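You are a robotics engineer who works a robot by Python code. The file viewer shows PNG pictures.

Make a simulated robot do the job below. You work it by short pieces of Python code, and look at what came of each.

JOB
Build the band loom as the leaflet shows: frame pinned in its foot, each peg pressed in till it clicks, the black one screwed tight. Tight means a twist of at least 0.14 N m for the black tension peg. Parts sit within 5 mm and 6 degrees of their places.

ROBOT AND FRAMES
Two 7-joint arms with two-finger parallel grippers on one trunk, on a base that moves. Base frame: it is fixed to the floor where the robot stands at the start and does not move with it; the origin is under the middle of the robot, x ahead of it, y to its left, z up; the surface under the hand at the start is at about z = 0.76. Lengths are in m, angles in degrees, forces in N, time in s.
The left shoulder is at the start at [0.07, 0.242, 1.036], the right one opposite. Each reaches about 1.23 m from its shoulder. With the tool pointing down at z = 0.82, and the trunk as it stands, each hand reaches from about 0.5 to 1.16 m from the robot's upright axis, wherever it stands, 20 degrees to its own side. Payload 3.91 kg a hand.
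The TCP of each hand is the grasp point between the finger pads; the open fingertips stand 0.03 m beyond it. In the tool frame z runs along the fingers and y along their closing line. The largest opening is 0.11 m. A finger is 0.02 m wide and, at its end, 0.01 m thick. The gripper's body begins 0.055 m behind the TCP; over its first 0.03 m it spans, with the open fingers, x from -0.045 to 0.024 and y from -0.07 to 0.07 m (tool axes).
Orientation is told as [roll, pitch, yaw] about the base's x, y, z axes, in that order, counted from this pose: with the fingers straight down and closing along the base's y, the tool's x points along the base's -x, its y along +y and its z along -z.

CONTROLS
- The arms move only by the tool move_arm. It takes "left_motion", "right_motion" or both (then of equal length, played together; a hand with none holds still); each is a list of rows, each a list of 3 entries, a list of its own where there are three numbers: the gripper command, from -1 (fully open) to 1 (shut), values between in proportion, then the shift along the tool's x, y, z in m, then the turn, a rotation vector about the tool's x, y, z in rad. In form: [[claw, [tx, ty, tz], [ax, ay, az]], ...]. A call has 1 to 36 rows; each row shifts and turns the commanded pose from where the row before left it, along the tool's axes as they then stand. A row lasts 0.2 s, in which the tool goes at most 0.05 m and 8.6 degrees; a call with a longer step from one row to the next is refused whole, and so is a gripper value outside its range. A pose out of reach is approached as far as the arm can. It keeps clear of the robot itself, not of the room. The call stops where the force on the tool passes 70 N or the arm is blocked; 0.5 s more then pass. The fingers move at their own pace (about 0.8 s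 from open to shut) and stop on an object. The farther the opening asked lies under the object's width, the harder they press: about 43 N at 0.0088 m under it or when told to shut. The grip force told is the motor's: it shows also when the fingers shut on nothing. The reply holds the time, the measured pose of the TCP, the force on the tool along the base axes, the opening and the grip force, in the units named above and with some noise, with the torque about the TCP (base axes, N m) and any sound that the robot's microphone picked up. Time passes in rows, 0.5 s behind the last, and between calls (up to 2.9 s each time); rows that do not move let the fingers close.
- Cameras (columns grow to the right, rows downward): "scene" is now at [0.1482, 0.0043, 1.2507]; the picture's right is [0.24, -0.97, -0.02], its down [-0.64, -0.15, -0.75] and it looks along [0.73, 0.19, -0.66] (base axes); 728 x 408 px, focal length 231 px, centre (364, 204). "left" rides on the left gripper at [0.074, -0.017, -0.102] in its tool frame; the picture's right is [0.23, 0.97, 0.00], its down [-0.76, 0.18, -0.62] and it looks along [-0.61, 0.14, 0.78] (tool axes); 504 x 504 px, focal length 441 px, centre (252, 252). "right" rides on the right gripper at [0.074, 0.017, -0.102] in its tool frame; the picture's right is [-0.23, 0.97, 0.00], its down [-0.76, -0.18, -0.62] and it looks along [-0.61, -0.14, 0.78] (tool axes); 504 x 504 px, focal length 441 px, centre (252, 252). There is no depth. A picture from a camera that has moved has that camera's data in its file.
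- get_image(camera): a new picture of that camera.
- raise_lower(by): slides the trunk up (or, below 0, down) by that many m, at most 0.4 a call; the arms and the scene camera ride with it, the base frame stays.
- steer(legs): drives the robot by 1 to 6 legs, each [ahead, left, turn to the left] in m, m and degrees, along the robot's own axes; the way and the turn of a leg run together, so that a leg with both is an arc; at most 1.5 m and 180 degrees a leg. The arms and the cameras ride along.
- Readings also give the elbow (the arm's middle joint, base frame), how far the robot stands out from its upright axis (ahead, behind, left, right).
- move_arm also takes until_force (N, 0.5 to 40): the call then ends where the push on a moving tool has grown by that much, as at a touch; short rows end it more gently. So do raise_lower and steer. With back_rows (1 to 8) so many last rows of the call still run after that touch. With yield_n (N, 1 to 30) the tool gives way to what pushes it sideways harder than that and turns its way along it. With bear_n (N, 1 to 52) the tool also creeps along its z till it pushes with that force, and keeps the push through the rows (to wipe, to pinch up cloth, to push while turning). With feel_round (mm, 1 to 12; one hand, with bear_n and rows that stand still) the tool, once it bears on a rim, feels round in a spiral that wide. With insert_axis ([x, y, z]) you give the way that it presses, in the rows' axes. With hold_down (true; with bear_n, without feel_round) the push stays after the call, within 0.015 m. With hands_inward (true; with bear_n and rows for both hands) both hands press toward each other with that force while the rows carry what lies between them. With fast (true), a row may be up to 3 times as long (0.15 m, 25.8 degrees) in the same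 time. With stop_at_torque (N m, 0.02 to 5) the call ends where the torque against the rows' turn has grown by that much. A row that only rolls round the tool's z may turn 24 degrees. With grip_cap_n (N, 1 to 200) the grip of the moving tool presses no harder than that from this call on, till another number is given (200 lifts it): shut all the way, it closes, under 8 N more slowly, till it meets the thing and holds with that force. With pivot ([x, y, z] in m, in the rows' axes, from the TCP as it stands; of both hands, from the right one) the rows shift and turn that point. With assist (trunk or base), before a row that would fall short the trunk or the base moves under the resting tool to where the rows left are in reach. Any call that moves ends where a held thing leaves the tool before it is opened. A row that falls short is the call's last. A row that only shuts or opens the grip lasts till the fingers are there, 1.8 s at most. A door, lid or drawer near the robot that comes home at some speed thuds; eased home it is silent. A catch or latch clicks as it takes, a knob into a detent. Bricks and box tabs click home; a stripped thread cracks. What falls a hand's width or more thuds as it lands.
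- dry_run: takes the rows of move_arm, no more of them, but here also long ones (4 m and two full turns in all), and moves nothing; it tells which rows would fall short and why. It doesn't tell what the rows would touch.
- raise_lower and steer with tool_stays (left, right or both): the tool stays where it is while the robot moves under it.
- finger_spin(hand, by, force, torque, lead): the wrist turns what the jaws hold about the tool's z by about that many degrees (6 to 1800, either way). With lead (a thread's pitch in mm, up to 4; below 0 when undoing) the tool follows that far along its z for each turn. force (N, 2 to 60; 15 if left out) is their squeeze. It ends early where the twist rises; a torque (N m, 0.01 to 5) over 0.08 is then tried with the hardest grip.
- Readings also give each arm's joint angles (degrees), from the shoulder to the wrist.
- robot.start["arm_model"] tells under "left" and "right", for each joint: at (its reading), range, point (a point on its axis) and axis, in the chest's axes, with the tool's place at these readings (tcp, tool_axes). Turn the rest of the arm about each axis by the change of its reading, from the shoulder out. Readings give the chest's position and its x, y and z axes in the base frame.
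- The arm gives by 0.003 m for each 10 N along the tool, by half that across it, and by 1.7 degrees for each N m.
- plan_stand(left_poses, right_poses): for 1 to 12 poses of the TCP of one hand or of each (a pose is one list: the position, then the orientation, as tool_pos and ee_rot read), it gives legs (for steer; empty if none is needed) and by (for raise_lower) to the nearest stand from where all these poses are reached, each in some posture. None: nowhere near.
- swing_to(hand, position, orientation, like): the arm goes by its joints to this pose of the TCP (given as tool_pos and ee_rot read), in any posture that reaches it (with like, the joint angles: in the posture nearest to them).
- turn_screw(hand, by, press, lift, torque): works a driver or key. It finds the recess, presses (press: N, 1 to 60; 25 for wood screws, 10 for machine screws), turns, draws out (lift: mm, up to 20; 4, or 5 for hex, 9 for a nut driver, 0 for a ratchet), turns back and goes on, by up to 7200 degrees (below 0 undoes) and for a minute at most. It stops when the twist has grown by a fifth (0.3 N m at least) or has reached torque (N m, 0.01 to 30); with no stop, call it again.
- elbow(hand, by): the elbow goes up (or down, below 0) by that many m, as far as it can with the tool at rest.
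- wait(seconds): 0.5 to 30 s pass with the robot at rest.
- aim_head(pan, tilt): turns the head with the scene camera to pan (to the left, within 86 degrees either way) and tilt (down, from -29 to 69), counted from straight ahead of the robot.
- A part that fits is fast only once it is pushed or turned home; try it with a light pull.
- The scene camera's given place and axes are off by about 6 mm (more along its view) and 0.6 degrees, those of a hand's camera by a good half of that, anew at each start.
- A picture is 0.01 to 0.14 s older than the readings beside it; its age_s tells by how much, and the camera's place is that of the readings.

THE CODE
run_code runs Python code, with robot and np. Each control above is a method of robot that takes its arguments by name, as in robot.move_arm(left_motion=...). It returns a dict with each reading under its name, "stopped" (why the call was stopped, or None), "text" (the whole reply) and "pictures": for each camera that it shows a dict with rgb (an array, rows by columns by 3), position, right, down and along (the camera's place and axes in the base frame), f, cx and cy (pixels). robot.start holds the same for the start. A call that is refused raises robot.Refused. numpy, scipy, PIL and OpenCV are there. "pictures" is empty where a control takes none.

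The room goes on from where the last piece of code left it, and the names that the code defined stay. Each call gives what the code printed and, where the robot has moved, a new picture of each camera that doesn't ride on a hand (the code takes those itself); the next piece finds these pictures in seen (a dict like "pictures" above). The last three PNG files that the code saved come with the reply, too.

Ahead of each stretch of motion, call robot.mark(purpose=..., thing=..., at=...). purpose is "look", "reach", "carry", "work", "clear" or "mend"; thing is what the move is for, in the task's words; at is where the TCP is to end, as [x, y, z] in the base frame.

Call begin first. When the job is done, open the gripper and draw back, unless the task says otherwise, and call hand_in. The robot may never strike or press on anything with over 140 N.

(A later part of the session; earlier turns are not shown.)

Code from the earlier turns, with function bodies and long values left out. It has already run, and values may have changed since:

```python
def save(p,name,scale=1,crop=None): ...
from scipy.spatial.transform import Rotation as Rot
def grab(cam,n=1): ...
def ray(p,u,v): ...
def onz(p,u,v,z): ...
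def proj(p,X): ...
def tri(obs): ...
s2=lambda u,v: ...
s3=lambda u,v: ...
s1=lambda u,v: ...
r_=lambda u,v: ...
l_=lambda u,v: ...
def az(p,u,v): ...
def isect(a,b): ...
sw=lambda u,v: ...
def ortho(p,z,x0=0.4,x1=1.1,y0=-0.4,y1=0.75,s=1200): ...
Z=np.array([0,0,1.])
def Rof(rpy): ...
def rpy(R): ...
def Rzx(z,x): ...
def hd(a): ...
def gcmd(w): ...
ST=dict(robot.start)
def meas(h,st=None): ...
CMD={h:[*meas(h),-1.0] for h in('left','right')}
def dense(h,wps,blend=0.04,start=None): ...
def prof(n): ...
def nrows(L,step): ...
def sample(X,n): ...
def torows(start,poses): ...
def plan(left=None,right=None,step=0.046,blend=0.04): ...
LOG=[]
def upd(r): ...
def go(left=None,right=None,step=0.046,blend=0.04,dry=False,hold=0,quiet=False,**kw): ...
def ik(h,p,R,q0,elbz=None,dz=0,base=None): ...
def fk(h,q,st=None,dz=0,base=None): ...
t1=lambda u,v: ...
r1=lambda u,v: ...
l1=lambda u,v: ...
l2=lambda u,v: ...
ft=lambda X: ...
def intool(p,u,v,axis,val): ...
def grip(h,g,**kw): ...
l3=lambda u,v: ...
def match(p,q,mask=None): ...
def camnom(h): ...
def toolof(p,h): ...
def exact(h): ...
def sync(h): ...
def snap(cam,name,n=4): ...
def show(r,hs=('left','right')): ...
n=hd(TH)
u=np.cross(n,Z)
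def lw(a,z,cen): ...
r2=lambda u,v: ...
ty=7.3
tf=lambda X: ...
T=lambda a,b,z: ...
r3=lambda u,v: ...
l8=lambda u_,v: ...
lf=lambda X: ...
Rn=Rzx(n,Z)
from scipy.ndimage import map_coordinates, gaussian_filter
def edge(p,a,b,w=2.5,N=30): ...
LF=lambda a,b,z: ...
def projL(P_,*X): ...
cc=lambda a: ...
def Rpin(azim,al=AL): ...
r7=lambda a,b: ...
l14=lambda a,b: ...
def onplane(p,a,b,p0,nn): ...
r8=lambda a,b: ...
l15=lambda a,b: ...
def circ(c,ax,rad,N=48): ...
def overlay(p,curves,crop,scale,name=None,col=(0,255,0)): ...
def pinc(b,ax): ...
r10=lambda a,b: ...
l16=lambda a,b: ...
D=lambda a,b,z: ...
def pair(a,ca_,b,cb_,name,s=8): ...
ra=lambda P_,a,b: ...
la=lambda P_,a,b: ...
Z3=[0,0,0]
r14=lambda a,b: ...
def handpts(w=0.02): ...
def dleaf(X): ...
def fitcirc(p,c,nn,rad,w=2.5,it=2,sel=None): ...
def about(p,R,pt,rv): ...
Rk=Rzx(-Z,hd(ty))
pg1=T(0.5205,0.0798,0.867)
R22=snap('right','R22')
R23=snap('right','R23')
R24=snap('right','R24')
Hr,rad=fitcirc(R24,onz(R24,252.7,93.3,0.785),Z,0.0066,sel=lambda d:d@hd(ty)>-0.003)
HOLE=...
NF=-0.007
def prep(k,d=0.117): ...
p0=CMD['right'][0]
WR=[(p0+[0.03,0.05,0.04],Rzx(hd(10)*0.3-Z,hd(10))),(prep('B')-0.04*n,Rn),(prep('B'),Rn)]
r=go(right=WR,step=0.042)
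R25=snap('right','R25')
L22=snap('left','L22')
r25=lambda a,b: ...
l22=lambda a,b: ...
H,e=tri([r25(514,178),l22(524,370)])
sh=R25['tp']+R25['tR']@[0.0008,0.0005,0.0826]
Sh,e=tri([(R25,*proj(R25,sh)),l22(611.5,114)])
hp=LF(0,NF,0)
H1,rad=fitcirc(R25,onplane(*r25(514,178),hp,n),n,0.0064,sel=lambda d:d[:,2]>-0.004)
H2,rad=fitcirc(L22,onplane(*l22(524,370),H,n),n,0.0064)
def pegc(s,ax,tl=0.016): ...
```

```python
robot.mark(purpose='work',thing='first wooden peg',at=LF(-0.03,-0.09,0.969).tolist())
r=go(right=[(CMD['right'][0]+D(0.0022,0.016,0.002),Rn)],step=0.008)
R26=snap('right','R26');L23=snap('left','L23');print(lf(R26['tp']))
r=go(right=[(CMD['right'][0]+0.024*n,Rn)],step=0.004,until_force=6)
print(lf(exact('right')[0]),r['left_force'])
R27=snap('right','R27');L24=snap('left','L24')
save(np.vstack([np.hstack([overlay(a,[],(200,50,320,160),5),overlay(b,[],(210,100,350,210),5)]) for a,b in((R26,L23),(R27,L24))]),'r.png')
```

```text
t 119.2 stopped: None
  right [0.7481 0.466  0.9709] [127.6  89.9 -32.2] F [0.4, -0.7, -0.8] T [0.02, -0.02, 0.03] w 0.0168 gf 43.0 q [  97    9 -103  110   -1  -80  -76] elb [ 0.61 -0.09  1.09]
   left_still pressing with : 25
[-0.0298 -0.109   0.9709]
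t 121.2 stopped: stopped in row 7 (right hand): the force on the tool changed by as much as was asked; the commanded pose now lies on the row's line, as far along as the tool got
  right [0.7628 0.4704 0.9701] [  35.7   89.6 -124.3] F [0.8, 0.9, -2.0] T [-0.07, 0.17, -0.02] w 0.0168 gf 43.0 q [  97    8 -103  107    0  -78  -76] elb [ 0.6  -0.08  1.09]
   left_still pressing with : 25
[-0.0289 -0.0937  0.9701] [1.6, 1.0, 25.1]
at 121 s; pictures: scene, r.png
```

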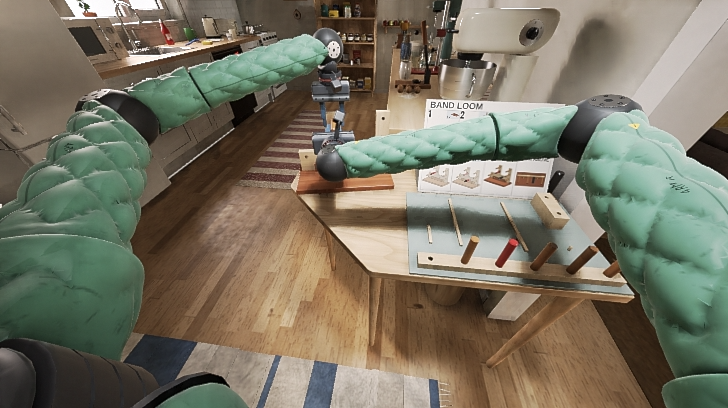

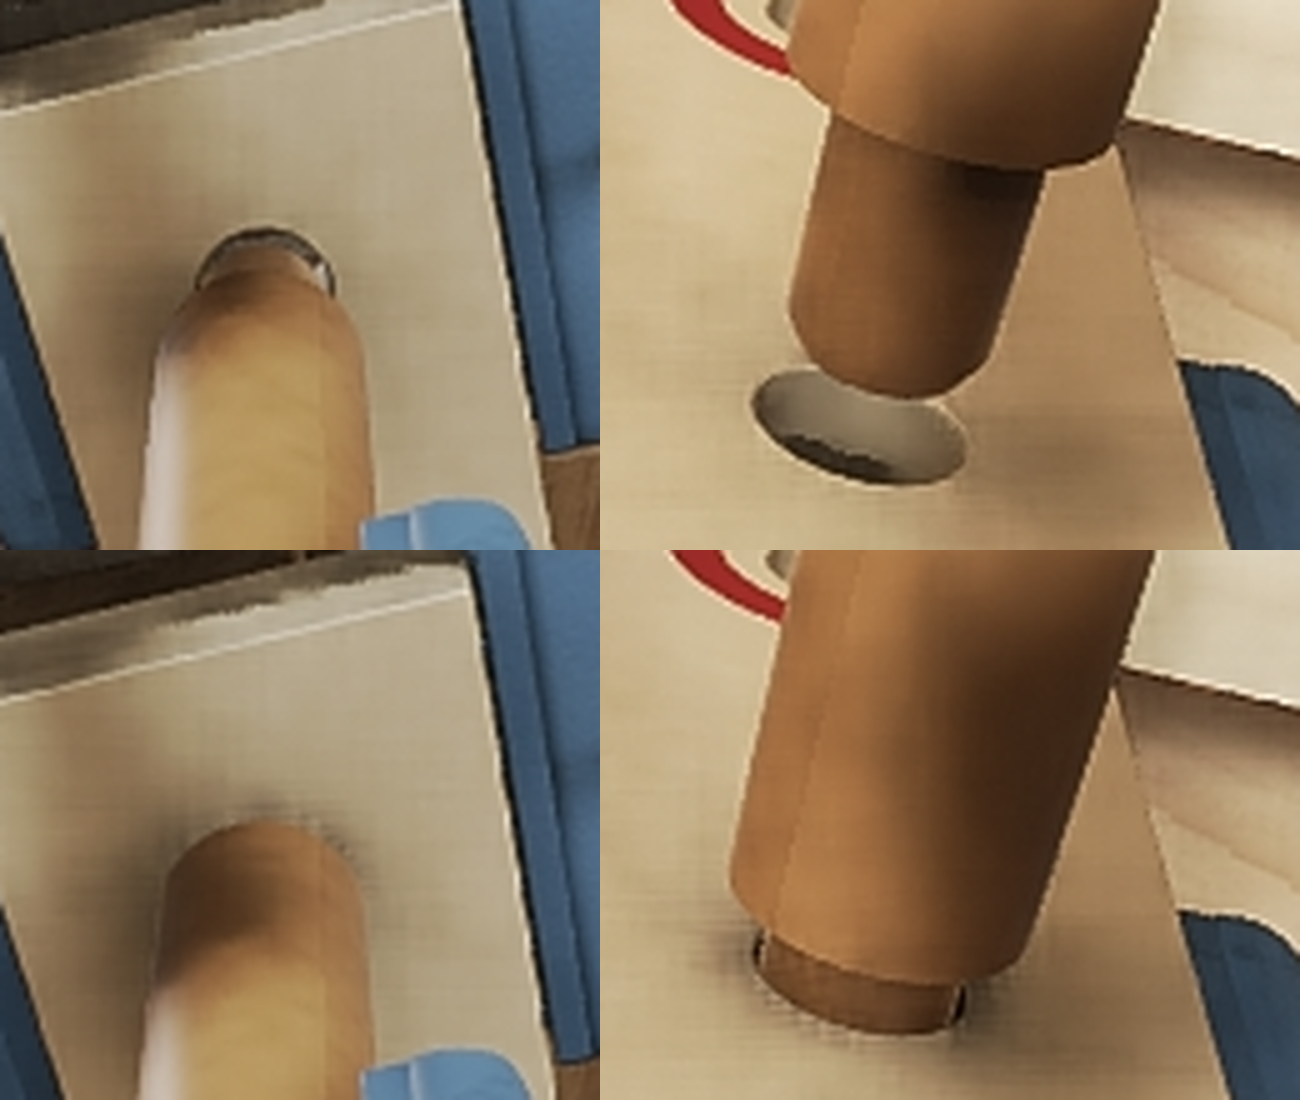

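```python
pB=CMD['right'][0].copy()
r=go(right=[(CMD['right'][0]+0.014*n-0.0006*Z,Rn)],step=0.003,until_force=25)
print(lf(exact('right')[0]),r['left_force'],r['left_wrist_torque'],lf(exact('left')[0]))
R28=snap('right','R28');L25=snap('left','L25')
save(np.hstack([overlay(R28,[],(180,50,320,280),4),overlay(L25,[],(170,30,380,260),4)]),'r.png')
```

```text
t 122.7 stopped: None
  right [0.7708 0.4741 0.9694] [-122.1   89.8   77.8] F [-14.3, -6.6, -2.7] T [-0.04, 0.15, -0.19] w 0.0168 gf 43.3 q [  96    8 -103  106   -1  -78  -76] elb [ 0.61 -0.08  1.09]
   left_still pressing with : 25
   heard : snap
[-0.0296 -0.0849  0.9694] [15.2, 3.0, 24.0] [0.15, 0.33, -0.34] [-0.029   0.0063  0.9769]
at 123 s; pictures: scene, r.png
```

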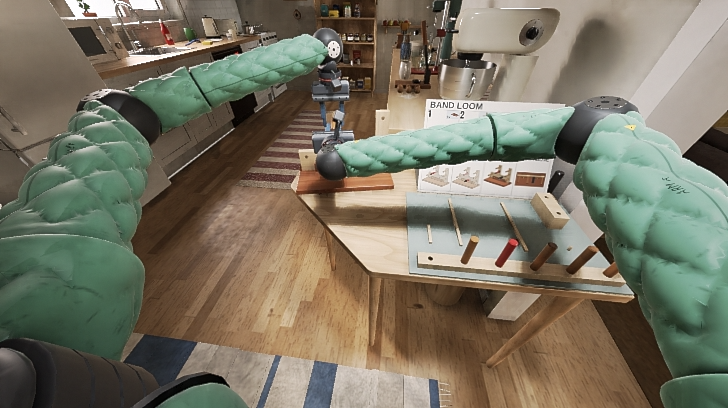

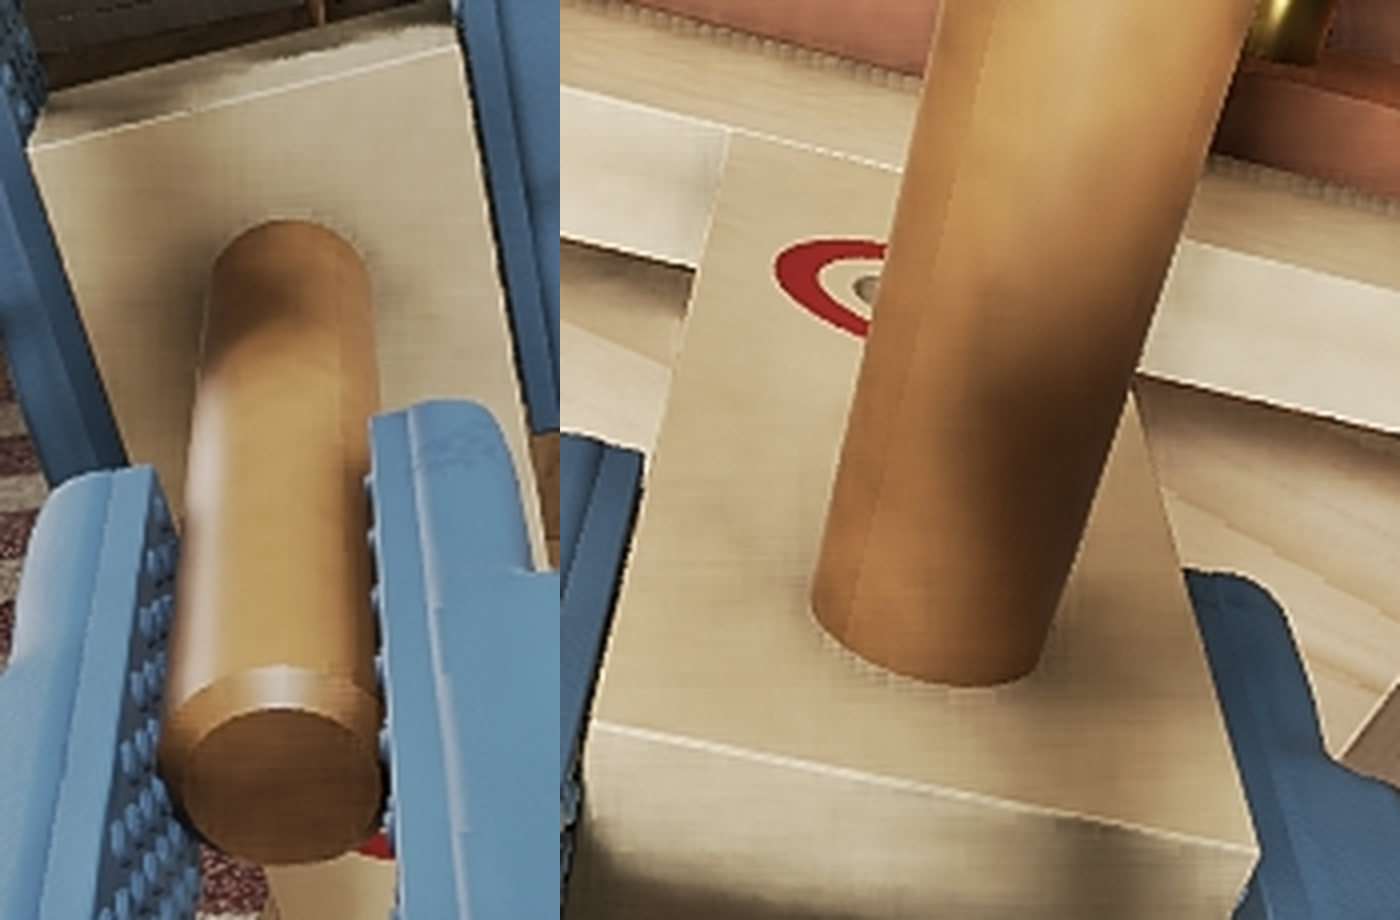

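```python
r=go(right=[(pB+0.002*n-0.001*Z,Rn)],step=0.006)
print(lf(exact('right')[0]),np.array(r['right_force'])@n,r['left_force'])
L26=snap('left','L26');save(overlay(L26,[],(170,30,380,260),3),'r.png')
```

```text
t 123.5 stopped: None
  right [0.7675 0.4722 0.9685] [-128.    89.8   72.2] F [7.4, 4.7, -3.1] T [-0.06, 0.19, 0.13] w 0.0168 gf 42.7 q [  96    8 -103  107   -1  -78  -76] elb [ 0.61 -0.08  1.09]
   left_still pressing with : 25
[-0.029  -0.0886  0.9685] 8.561220067446365 [-1.8, 0.0, 26.0]
at 124 s; pictures: scene, r.png
```

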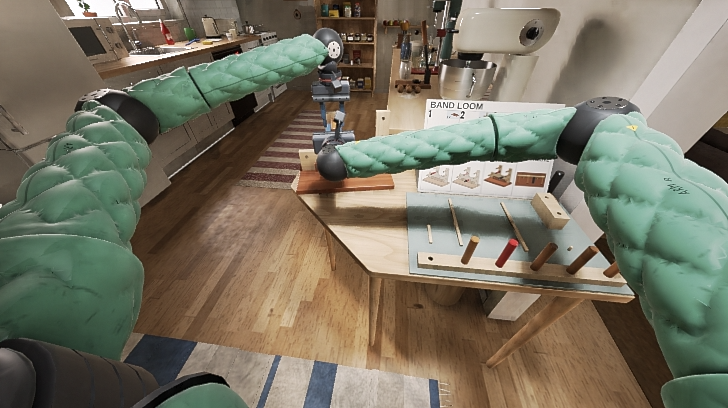

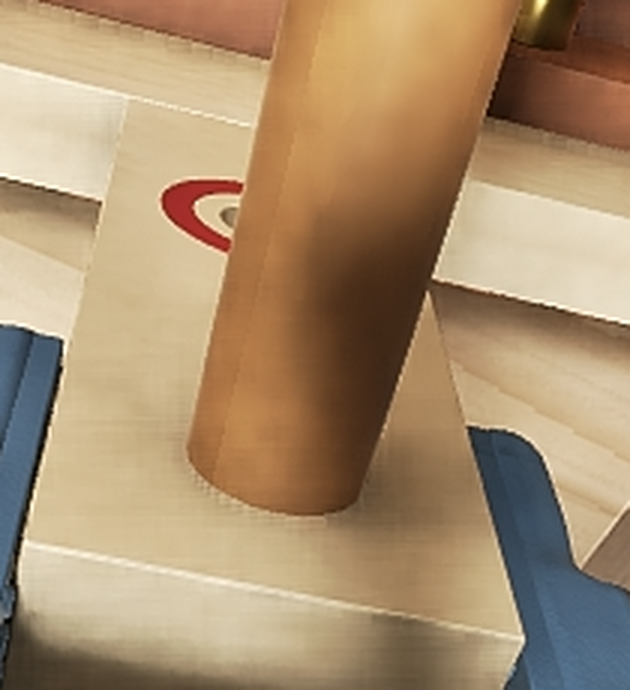

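```python
Rm=Rzx(hd(10)*0.3-Z,hd(10))
def leave_to(tyy,done,nxt,dry=False):
    robot.mark(purpose='clear',thing=done,at=(CMD['right'][0]-0.06*n).tolist())
    r=robot.move_arm(right_motion=[[gcmd(0.036),Z3,Z3]]);upd(r);CMD['right'][2]=gcmd(0.036)
    sync('right');p0=CMD['right'][0];pg=T(0.5205,tyy,0.867)
    robot.mark(purpose='reach',thing=nxt,at=pg.tolist())
    W=[(p0-0.065*n+Z*0.004,Rn,gcmd(0.04))]
    if p0[2]<0.93:W+=[(np.r_[(p0-0.13*n+0.04*u)[:2],0.94],Rzx(hd(16)-0.7*Z,Z))]
    W+=[(pg+[0.03,0.05,0.085],Rm,gcmd(0.04)),(pg+Z*0.05,Rk)]
    go(right=W,dry=True,step=0.042,blend=0.035)
    r=go(right=W,step=0.042,blend=0.035)
    P_=snap('right','hov_'+nxt)
    c=pg+Z*0.005
    best=None
    for dx in(-.002,0,.002):
        for dy in(-.002,0,.002):
            a,rad=fitcirc(P_,c+[dx,dy,0],Z,0.0071,w=2.5,it=3);sc_=cscore(P_,a,Z,rad)-3e4*abs(rad-0.007)
            if best is None or sc_>best[0]:best=(sc_,a,rad)
    _,a,rad=best;print('top',tf(a),rad,'tcp',tf(P_['tp']))
    overlay(P_,[circ(a,Z,rad),circ(a-Z*0.087,Z,.009)],(170,40,330,220),4,'r.png')
    return a
def cscore(p,c,nn,rad):
    f=lambda r_:np.stack([map_coordinates(p['rgb'][...,j],(proj(p,circ(c,nn,r_))-.5).T[::-1],order=1) for j in range(3)],1)
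    return np.median(np.linalg.norm(f(rad*1.07)-f(rad*0.93),axis=1))
top=leave_to(0.0005,'first wooden peg','second wooden peg')
```

```text
16 rows; every row is in reach
t 129.3 stopped: None
  right [0.5116 0.0671 0.9107] [  -0.4    0.9 -173.2] F [-0.2, 0.8, 0.6] T [0.0, 0.0, 0.02] w 0.0399 gf 0.0 q [ 97  50 -88 138  97 -91 -99] elb [ 0.44 -0.43  1.08]
   left_still pressing with : 25
top [0.5209 0.001  0.872 ] 0.007327827505657025 tcp [0.516  0.0015 0.9107]
at 129 s; pictures: scene, r.png
```

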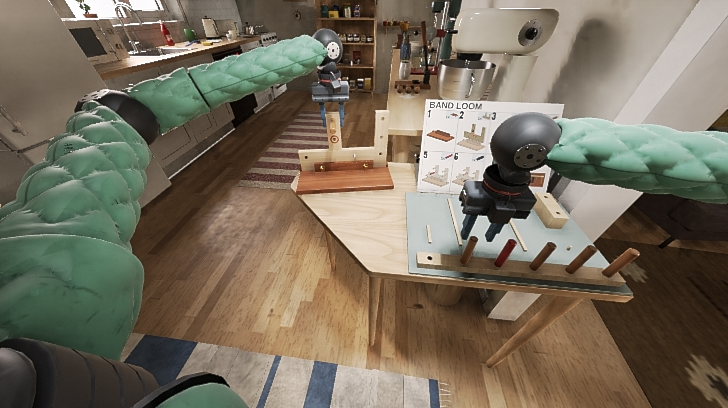

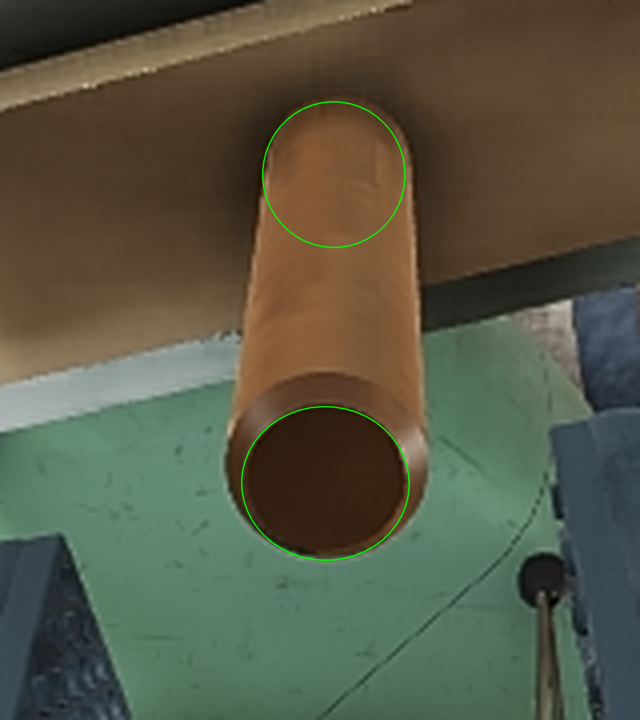

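```python
print(LOG[-2]['text'][:1100]);print(LOG[-1]['text'])
```

```text
time: 125.0
left_tool_pos: [0.853, 0.5052, 0.9774]
left_ee_rot: [-0.1, -0.7, 19.4]
left_force: [2.4, 1.3, 25.7]
left_mean force: [2.23, 1.08, 25.17]
left_still pressing with: 25
left_wrist_torque: [0.28, -0.09, -0.31]
left_gripper_width: 0.0447
left_finger_force: 42.5
left_joint angles: [95.6, 47.0, -83.8, 90.3, 93.0, -99.8, 63.1]
left_elbow: [0.4612, 0.815, 1.0775]
right_tool_pos: [0.7681, 0.4723, 0.9706]
right_ee_rot: [0.7, 89.7, -158.7]
right_force: [-0.4, 0.0, 0.0]
right_mean force: [0.03, 0.64, -0.47]
right_wrist_torque: [-0.02, 0.05, 0.02]
right_gripper_width: 0.0355
right_finger_force: 0.0
right_joint angles: [96.3, 8.3, -103.1, 106.7, -0.7, -77.3, -76.3]
right_elbow: [0.6088, -0.0862, 1.085]
right joints allow a turn about the tool's z of: [200.0, -130.0]
trunk travel left (down, up): [-0.481, 0.459]
robot x, y, heading: [0.0034, 0.2016, -0.1]
stands out: [0.913, 0.27, 0.703, 0.361]
chest position: [0.0085, 0.2039, 1.0379]
chest axes: [[1.0, 0.0008, -0.0078], [-0.0008, 1.0, -0.002], [0.0078, 0.002, 1.0]]
head pan, tilt: [13.7, 40.9]
stops so far: 1, the hardest at 99 N
time: 129.3
left_tool_pos: [0.8528, 0.5052, 0.9774]
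left_ee_rot: [-0.1, -0.7, 19.5]
left_force: [1.6, 4.5, 24.8]
left_still pressing with: 25
left_wrist_torque: [0.15, -0.23, -0.32]
left_gripper_width: 0.0447
left_finger_force: 43.1
left_joint angles: [95.5, 47.1, -83.7, 90.2, 93.0, -99.6, 62.9]
left_elbow: [0.4648, 0.8141, 1.077]
right_tool_pos: [0.5098, 0.068, 0.9098]
right_ee_rot: [-0.4, 0.8, -173.2]
right_force: [-0.2, 0.8, 0.6]
right_wrist_torque: [0.0, 0.0, 0.02]
right_gripper_width: 0.0399
right_finger_force: 0.0
right_joint angles: [97.2, 50.1, -88.4, 137.6, 97.2, -90.7, -99.2]
right_elbow: [0.4436, -0.4322, 1.0812]
right joints allow a turn about the tool's z of: [270.0, -70.0]
trunk travel left (down, up): [-0.481, 0.459]
robot x, y, heading: [0.0034, 0.2016, -0.1]
stands out: [0.913, 0.27, 0.701, 0.713]
chest position: [0.008, 0.2016, 1.0397]
chest axes: [[1.0, 0.0008, -0.0071], [-0.0008, 1.0, 0.0], [0.0071, 0.0, 1.0]]
head pan, tilt: [13.7, 40.9]
stops so far: 1, the hardest at 99 N
at 129 s; pictures: none, as the robot has not moved
```

```python
def down_on(top):
    sync('right');pg=top-Z*0.005-0.0008*hd(ty+90)
    r=go(right=[(pg+Z*0.028,Rk,gcmd(0.036)),(pg,Rk,gcmd(0.03))],step=0.02,blend=0.012)
    P_=snap('right','dn');a,rad=fitcirc(P_,top,Z,0.0072,w=3,it=3)
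    print('peg top in tool',P_['tR'].T@(a-P_['tp']),rad,proj(P_,a))
    save(np.hstack([overlay(R22,[],(170,60,330,300),3),overlay(P_,[circ(a,Z,rad)],(170,60,330,300),3)]),'r.png')
down_on(top)
```

```text
t 130.5 stopped: None
  right [0.5148 0.0657 0.8667] [   0.1   -0.3 -172.7] F [0.4, 0.0, 0.6] T [0.01, 0.04, -0.01] w 0.0314 gf 0.1 q [  94   50  -91  137   93  -90 -100] elb [ 0.45 -0.43  1.06]
   left_still pressing with : 25
peg top in tool [ 0.0021 -0.0009 -0.0053] 0.008566046565644195 [247.0927 243.509 ]
at 131 s; pictures: scene, r.png
```

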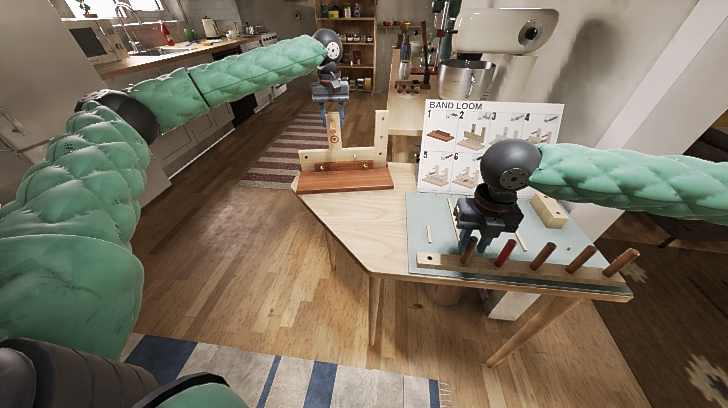

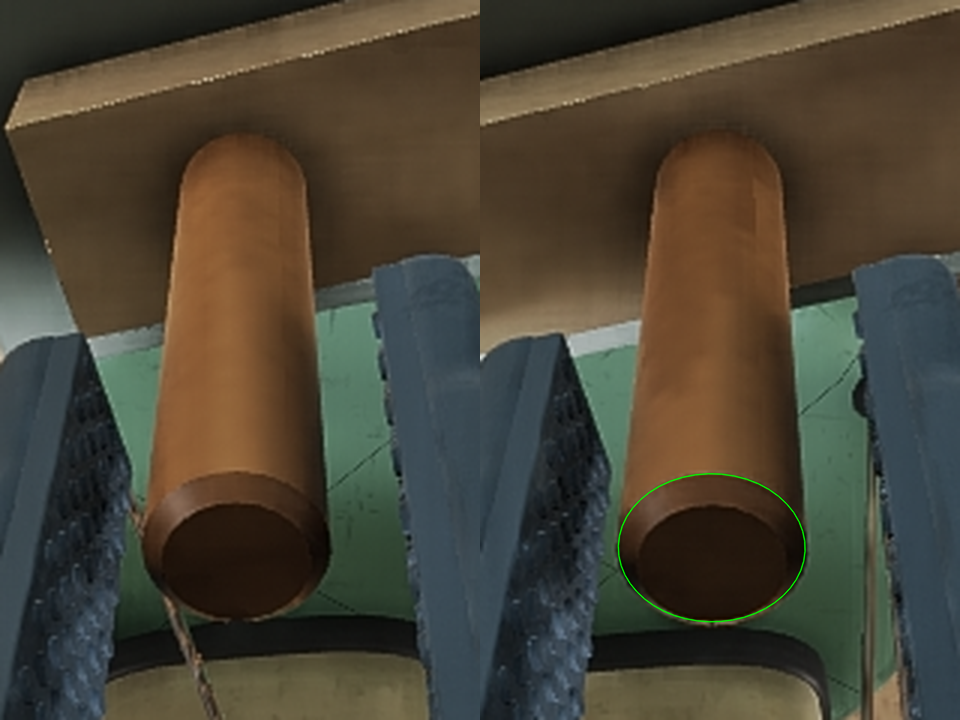

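```python
NF=-0.0055
for k in HOLE:HOLE[k]=(HOLE[k][0]+0.0008,HOLE[k][1]+0.0012)
def carry(k,name,dryonly=False):
    p0=CMD['right'][0]
    W=[(p0+Z*0.05,Rk,1.0),(p0+[0.03,0.05,0.135 if tf(p0)[1]<-0.1 else 0.085],Rm)]
    if tf(p0)[1]<-0.1:W=[(p0+Z*0.07,Rk,1.0),(p0+[0.07,0.05,0.11],Rm)]
    if HOLE[k][1]<0.93:W+=[(np.r_[(prep(k)-0.075*n+0.04*u)[:2],0.93],Rzx(hd(16)-0.6*Z,Z))]
    W+=[(prep(k)-0.035*n+Z*0.006,Rn),(prep(k),Rn)]
    P=go(right=W,dry=True,step=0.042,blend=0.025)
    print('leaf',min(dleaf(p+np.r_[handpts(),[[0,0,0.1]]]@R.T) for p,R,g in P['right']))
    if dryonly:return P
    r=grip('right',1.0);assert 0.015<r['right_gripper_width']<0.019
    robot.mark(purpose='carry',thing=name,at=prep(k,0.0826).tolist())
    r=go(right=[(p0+Z*0.022,Rk,1.0)],step=0.015,quiet=True)
    snap('right','out_'+k)
    r=go(right=W,step=0.042,blend=0.025)
    P_=snap('right','pre_'+k);Q_=snap('left','preL_'+k);print(lf(P_['tp']),lf(CMD['right'][0]),np.degrees(Rot.from_matrix(Rn.T@P_['tR']).as_rotvec()))
    save(P_,'r.png',2);return P_,Q_
RA,LA_=carry('A','second wooden peg');save(LA_,'l.png',5,(330,0,504,180))
```

```text
20 rows; every row is in reach
leaf 0.20638012658208532
t 131.1 stopped: None
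  right [0.5157 0.0657 0.8665] [   0.    -0.3 -172.6] F [-0.5, -0.3, -0.3] T [0.03, 0.0, 0.04] w 0.0168 gf 42.8 q [  94   50  -91  137   93  -90 -100] elb [ 0.45 -0.43  1.06]
   left_mean force : [1.88, 3.88, 24.79]
   left_still pressing with : 25
   right_mean force : [-0.25, 0.09, 0.01]
t 137.1 stopped: None
  right [0.6982 0.5605 0.8372] [ 62.   89.5 -98.1] F [0.0, -1.0, 0.5] T [-0.02, 0.02, 0.01] w 0.0168 gf 43.0 q [  94   -6 -115  101   -2  -87  -64] elb [0.6  0.05 1.06]
   left_still pressing with : 25
[-0.1356 -0.1235  0.8372] [-0.1362 -0.1225  0.8397] [-0.1394 -0.2283 -0.4286]
at 137 s; pictures: scene, r.png, l.png
```

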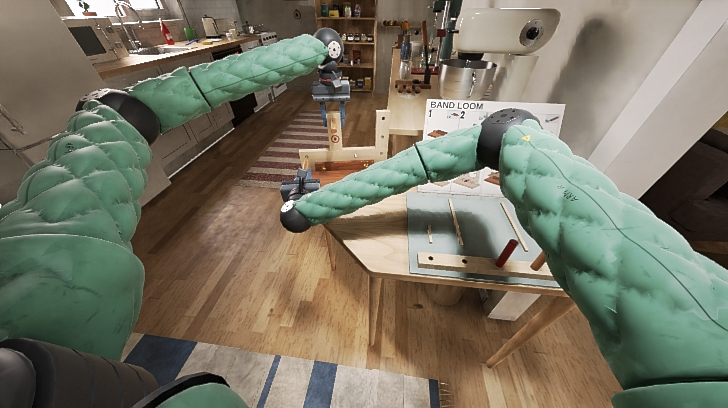

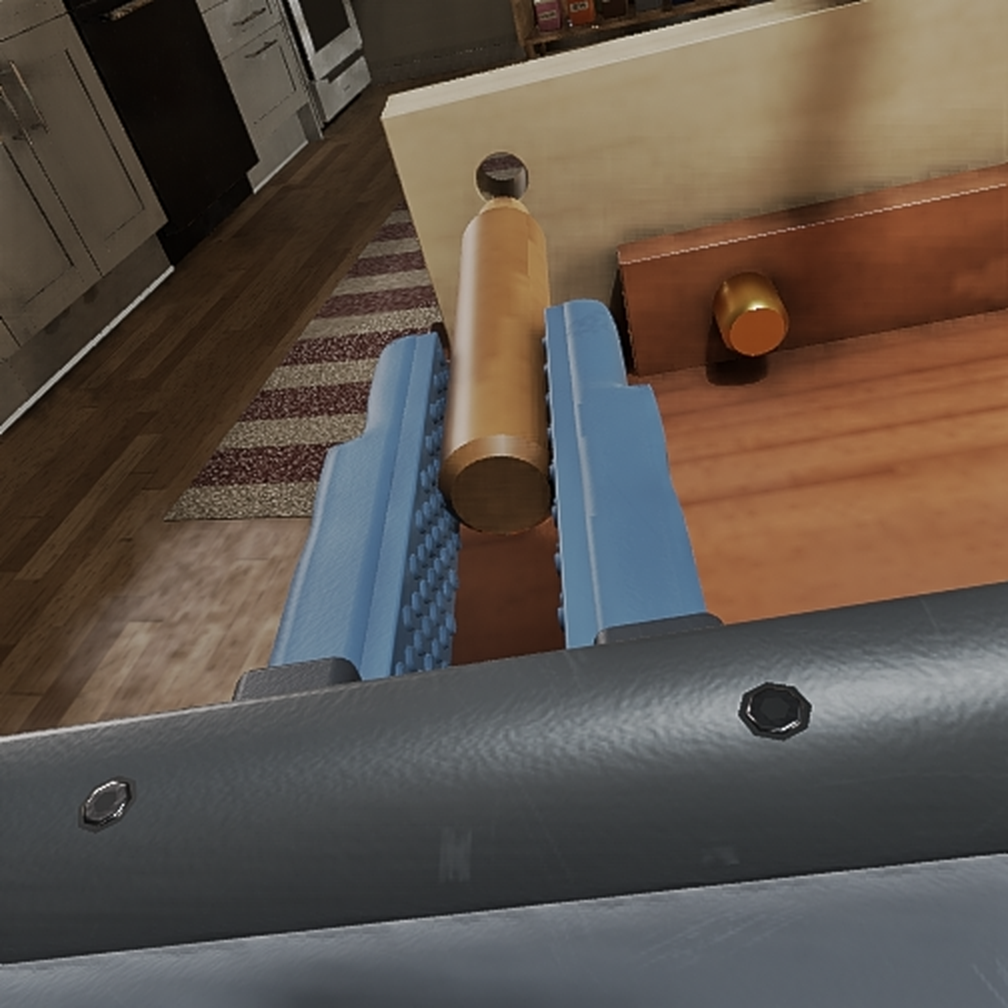

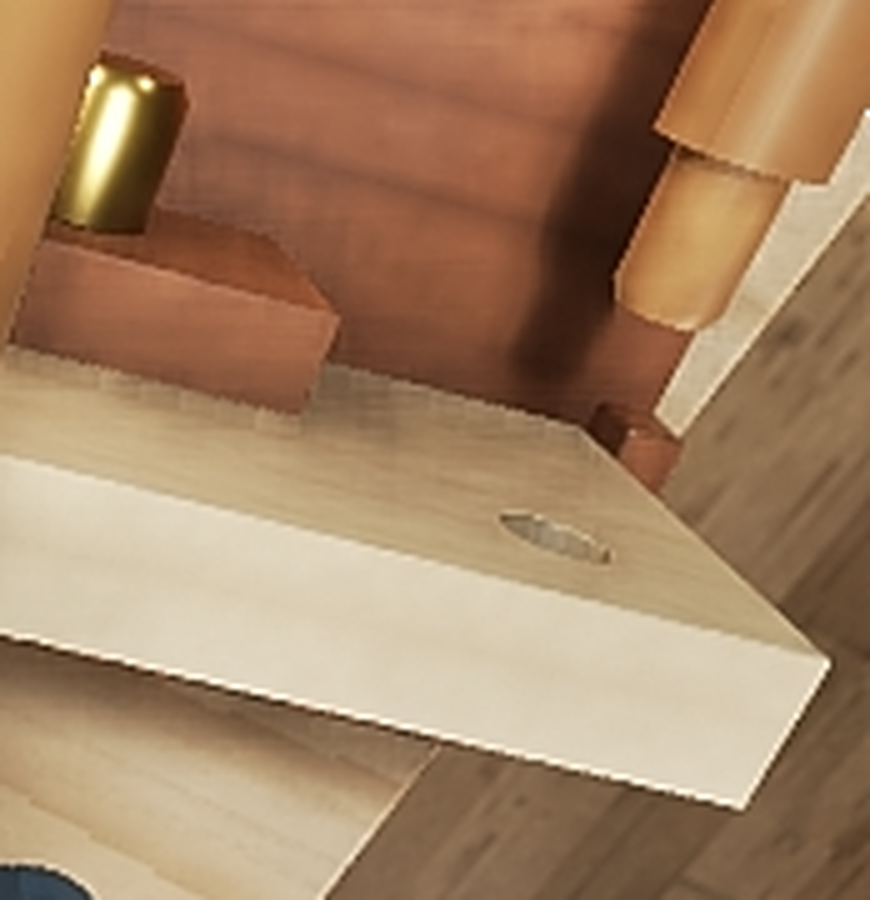

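```python
def holeoff(P_,px,nf=None,tip=(0.0004,0.0005,0.097)):
    nf=NF if nf is None else nf
    H,rad=fitcirc(P_,onplane(P_,*px,LF(0,nf,0),n),n,0.0064,sel=lambda d:d[:,2]>-0.004)
    d=lf(H)-lf(P_['tp']+P_['tR']@tip);print('hole',lf(H),round(rad,5),'offset',d)
    overlay(P_,[circ(H,n,rad)]+pegc(P_['tp']+P_['tR']@(np.array(tip)-[0,0,0.0145]),P_['tR'][:,2],0.0145)[:2],(215,65,290,145),8,'r.png');return d
dA=holeoff(RA,(251.5,88))
H,e=tri([(RA,251.5,88),(LA_,330+555/5,537/5)]);sh=RA['tp']+RA['tR']@[0.0004,0.0005,0.0826]
Sh,e2=tri([(RA,*proj(RA,sh)),(LA_,330+741/5,154/5)]);print(lf(H),e,e2,lf(H)-lf(Sh)-[0,0.0145,0])
print('rail top',[lf(onz(LA_,*x,0.861)) for x in edge(LA_,(2,11.5),(205,61))],[lf(onz(LA_,*x,0.861)) for x in edge(LA_,(335,92),(494,132))])
```

```text
hole [-0.135  -0.0055  0.8397] 0.00643 offset [-0.0002  0.021   0.0025]
[-0.1342 -0.0062  0.8403] [array([1.2, 0.3]), array([1. , 0.5])] [array([1. , 0.3]), array([0.8, 0.4])] [-0.      0.0245  0.0016]
rail top [array([ 0.085 , -0.0096,  0.861 ]), array([-0.0048, -0.0085,  0.861 ])] [array([-0.0689, -0.0077,  0.861 ]), array([-0.1559, -0.0065,  0.861 ])]
at 137 s; pictures: r.png
```

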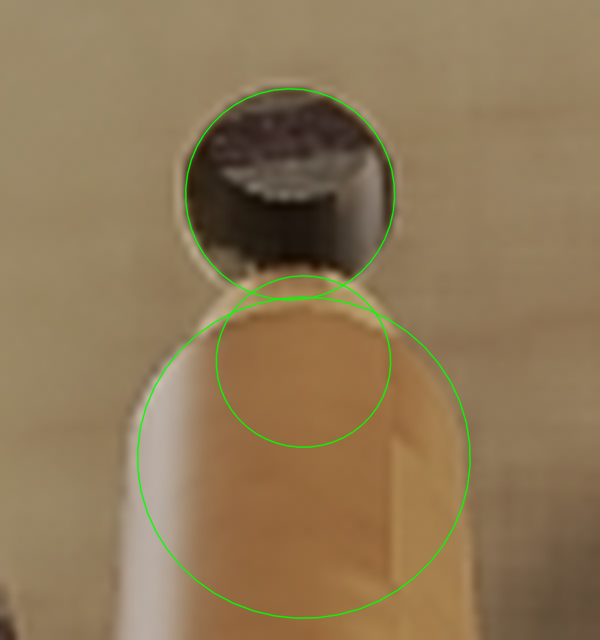

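```python
def enter(d,name,yaw=19.3):
    global nn_,pIn
    nn_=hd(yaw);pm,Rm_=exact('right');p,R=CMD['right'][:2]
    robot.mark(purpose='work',thing=name,at=(pm+D(*d)+0.0145*n).tolist())
    rv=np.degrees(Rot.from_matrix(Rzx(nn_,Z)@Rm_.T).as_rotvec());rv-=nn_*(rv@nn_)
    p1,R1_=about(p,R,p+R@[0,0,0.097],rv);p1=p1+D(*d)-0.004*nn_
    go(right=[(p1,R1_)],step=0.008,quiet=True);A_=snap('right','mouth')
    r=go(right=[(p1+0.022*nn_,R1_)],step=0.004,until_force=6);CMD['right'][1]=R1_
    B_=snap('right','in');tr=(B_['tp']-A_['tp'])@nn_;print('travel',tr,lf(B_['tp']),r['left_force']);pIn=CMD['right'][0].copy()
    save(np.hstack([overlay(x,[],(200,50,320,160),5) for x in(A_,B_)]),'r.png');return tr
def press(dist=0.013,lim=24):
    r=go(right=[(CMD['right'][0]+dist*nn_,None)],step=0.003,until_force=lim)
    print(lf(exact('right')[0]),'push',-np.array(r['right_force'])@n,'left',r['left_force'],r['left_wrist_torque'],r['left_ee_rot']);return r
tr=enter(np.array([-0.0001,0.023,0.0019]),'second wooden peg')
if tr>0.011:r=press()
L27=snap('left','L27');save(L27,'l.png',5,(330,0,504,180))
```

```text
t 140.1 stopped: stopped in row 7 (right hand): the force on the tool changed by as much as was asked; the commanded pose now lies on the row's line, as far along as the tool got
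  right [0.7259 0.5718 0.8386] [  35.7   89.6 -124.7] F [3.0, 1.1, -1.5] T [-0.07, 0.13, 0.01] w 0.0168 gf 43.5 q [  94   -7 -115   97   -2  -84  -65] elb [0.6  0.06 1.06]
   left_still pressing with : 25
travel 0.012111607712544867 [-0.1368 -0.0937  0.8386] [2.1, 1.0, 25.1]
t 141.8 stopped: None
  right [0.7347 0.5771 0.8384] [  33.1   89.8 -127.5] F [-8.8, -4.5, -0.8] T [0.02, 0.05, -0.15] w 0.0168 gf 42.6 q [  93   -7 -114   95   -2  -83  -65] elb [0.6  0.06 1.05]
   left_still pressing with : 25
   heard : snap
[-0.1388 -0.0835  0.8384] push 9.808385707881504 left [6.5, 1.0, 25.4] [0.46, -0.02, -0.51] [-0.2, -0.4, 19.4]
at 142 s; pictures: scene, r.png, l.png
```

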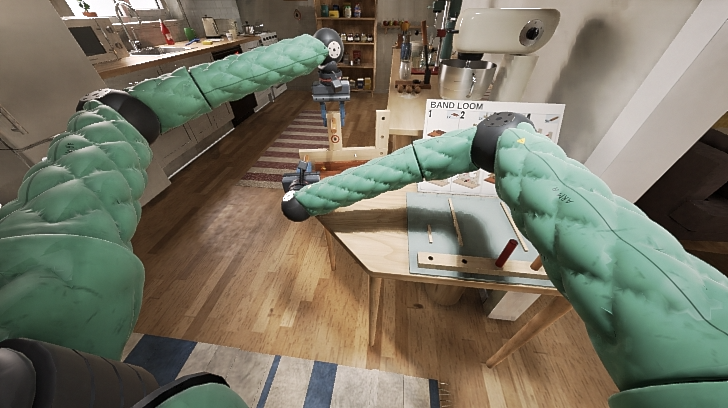

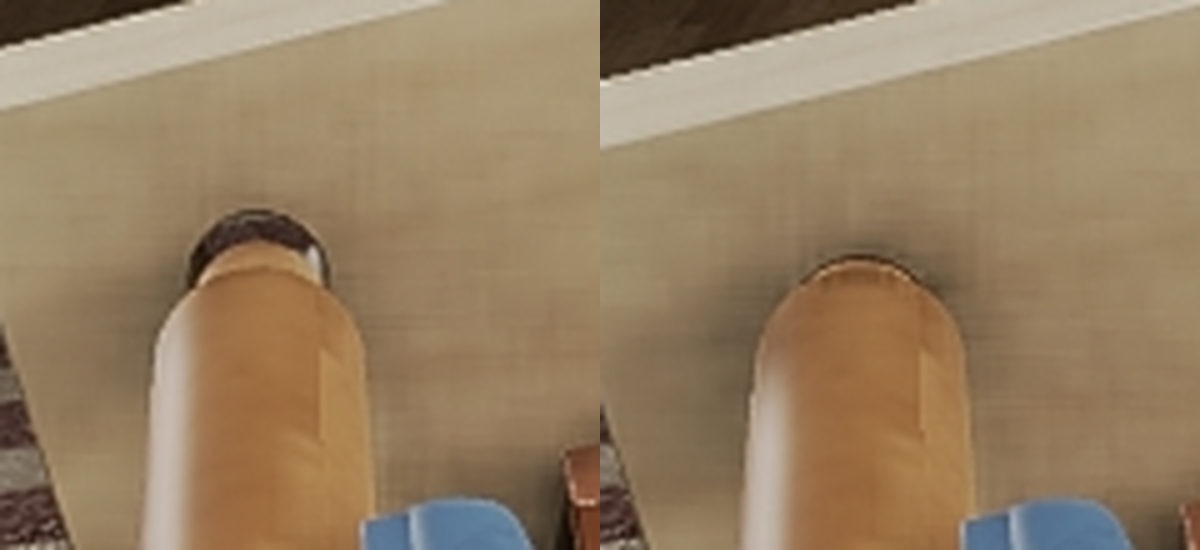

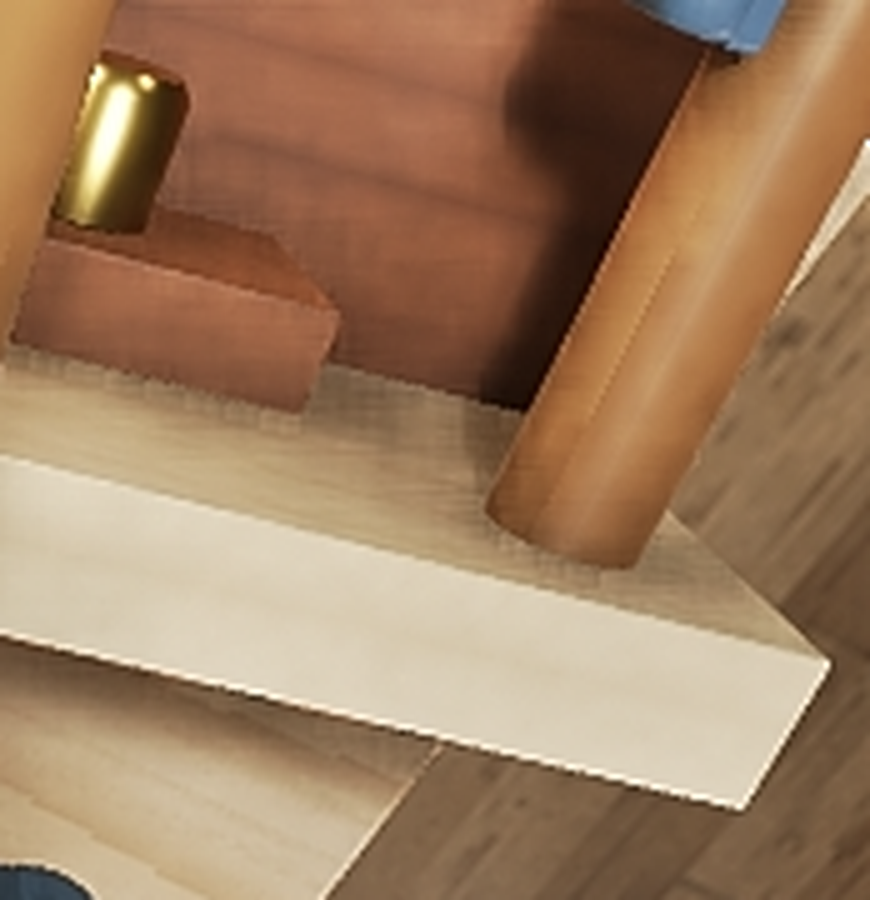

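```python
def pull(extra=0.0035):
    f=-np.array(ST['right_force'])@n
    r=go(right=[(CMD['right'][0]-(max(f,0)*0.00042+extra)*nn_,None)],step=0.006);f=np.array(r['right_force'])@n;print('pull',f);return f
def leave_to(tyy,done,nxt,az_=ty):
    robot.mark(purpose='clear',thing=done,at=(CMD['right'][0]-0.06*n).tolist())
    r=robot.move_arm(right_motion=[[gcmd(0.036),Z3,Z3]]);upd(r);CMD['right'][2]=gcmd(0.036)
    pm,Rm_=exact('right');print('cmd-meas',CMD['right'][0]-pm,np.degrees(Rot.from_matrix(Rm_.T@CMD['right'][1]).as_rotvec()))
    snap('right','done_'+done)
    p0=CMD['right'][0];pg=T(0.5205,tyy,0.867)
    robot.mark(purpose='reach',thing=nxt,at=pg.tolist())
    W=[(p0-0.065*n+Z*0.004,Rn,gcmd(0.04))]
    if p0[2]<0.93:W+=[(np.r_[(p0-0.11*n+0.04*u)[:2],0.94],Rzx(hd(16)-0.7*Z,Z))]
    W+=[(pg+[0.05,0.06,0.09],Rm,gcmd(0.04)),(pg+Z*0.055,Rk)]
    P=go(right=W,dry=True,step=0.042,blend=0.035)
    dl=min(dleaf(p+handpts(0.04)@R.T) for p,R,g in P['right']);print('leaf',dl);assert dl>0.04
    r=go(right=W,step=0.042,blend=0.035)
    P_=snap('right','hov_'+nxt)
    c=pg+Z*0.005;best=None
    for dx in(-.002,0,.002):
        for dy in(-.002,0,.002):
            a,rad=fitcirc(P_,c+[dx,dy,0],Z,0.0071,w=2.5,it=3);sc_=cscore(P_,a,Z,rad)-6e4*abs(rad-0.007)
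            if best is None or sc_>best[0]:best=(sc_,a,rad)
    _,a,rad=best;print('top',tf(a),rad,'tcp',tf(P_['tp']))
    overlay(P_,[circ(a,Z,rad),circ(a-Z*0.087,Z,.009)],(170,40,330,220),4,'r.png')
    return a
f=pull()
if f>2.5: top=leave_to(-0.159,'second wooden peg','third wooden peg')
```

```text
t 142.3 stopped: None
  right [0.7344 0.5756 0.8384] [  25.7   89.7 -134.5] F [7.9, 4.8, -1.8] T [-0.08, 0.12, 0.19] w 0.0168 gf 42.8 q [  94   -7 -114   96   -2  -83  -65] elb [0.6  0.05 1.05]
   left_still pressing with : 25
pull 9.065268392171888
cmd-meas [-0.0039 -0.0018 -0.0001] [-0.4197  0.8265  0.2023]
24 rows; every row is in reach
leaf 0.21797562037397217
t 149.3 stopped: None
  right [ 0.5365 -0.0909  0.9253] [   0.2    0.1 -172.5] F [0.4, -0.5, -0.4] T [0.02, 0.02, 0.02] w 0.0399 gf 0.0 q [ 101   69  -91  135   99  -94 -121] elb [ 0.3  -0.53  1.08]
   left_still pressing with : 25
top [ 0.5201 -0.1588  0.872 ] 0.007341710598267373 tcp [ 0.5206 -0.1584  0.9253]
at 149 s; pictures: scene, r.png
```

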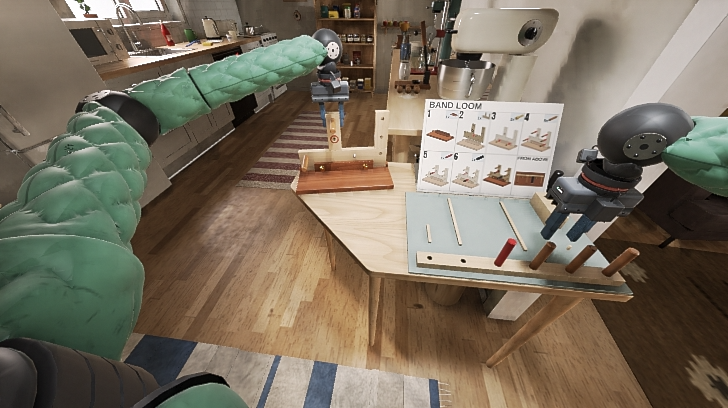

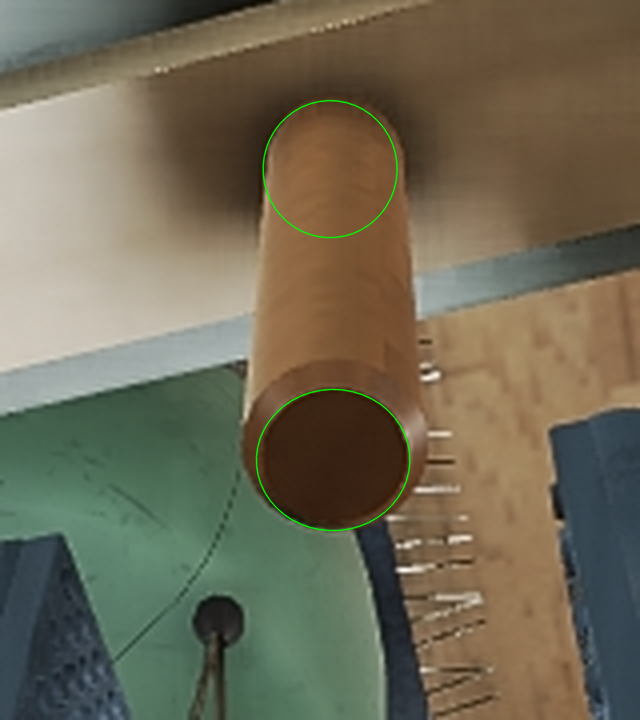

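```python
down_on(top)
import shutil;shutil.copy('r.png','d.png')
assert np.linalg.norm(ST['right_force'])<3
NF=-0.0075
RC,LC_=carry('C','third wooden peg')
print('rail top',[lf(onz(LC_,*x,0.861)) for x in edge(LC_,(2,11.5),(205,61))],[lf(onz(LC_,*x,0.861)) for x in edge(LC_,(335,92),(494,132))])
```

```text
t 150.7 stopped: None
  right [ 0.5363 -0.0917  0.8676] [   0.1    0.  -173. ] F [0.1, -1.3, 0.5] T [0.0, -0.04, -0.01] w 0.032 gf 0.1 q [  98   69  -95  136   93  -90 -120] elb [ 0.3  -0.53  1.06]
   left_still pressing with : 25
peg top in tool [-0.0001 -0.0001 -0.0044] 0.006996105418336702 [251.882  247.2361]
17 rows; every row is in reach
leaf 0.09053022689016797
t 151.5 stopped: None
  right [ 0.5359 -0.0916  0.8663] [   0.1   -0.  -173.1] F [-0.6, 0.2, -0.2] T [0.01, -0.01, 0.0] w 0.0166 gf 42.6 q [  98   69  -95  136   93  -90 -120] elb [ 0.3  -0.53  1.06]
   left_mean force : [0.8, 5.53, 23.81]
   left_still pressing with : 25
   right_mean force : [0.18, -0.09, 0.16]
t 156.8 stopped: None
  right [0.7909 0.3057 0.9687] [  46.7   89.8 -113.6] F [0.2, -1.1, 0.0] T [0.02, 0.02, 0.02] w 0.0166 gf 43.1 q [ 87  27 -94 117  -6 -70 -87] elb [ 0.57 -0.26  1.01]
   left_still pressing with : 25
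[ 0.1355 -0.1236  0.9687] [ 0.1338 -0.1245  0.9692] [-0.2329 -0.1097 -0.1159]
rail top [array([ 0.085 , -0.0098,  0.861 ]), array([-0.0048, -0.0086,  0.861 ])] [array([-0.0688, -0.0077,  0.861 ]), array([-0.1558, -0.0065,  0.861 ])]
at 157 s; pictures: scene, d.png, r.png
```

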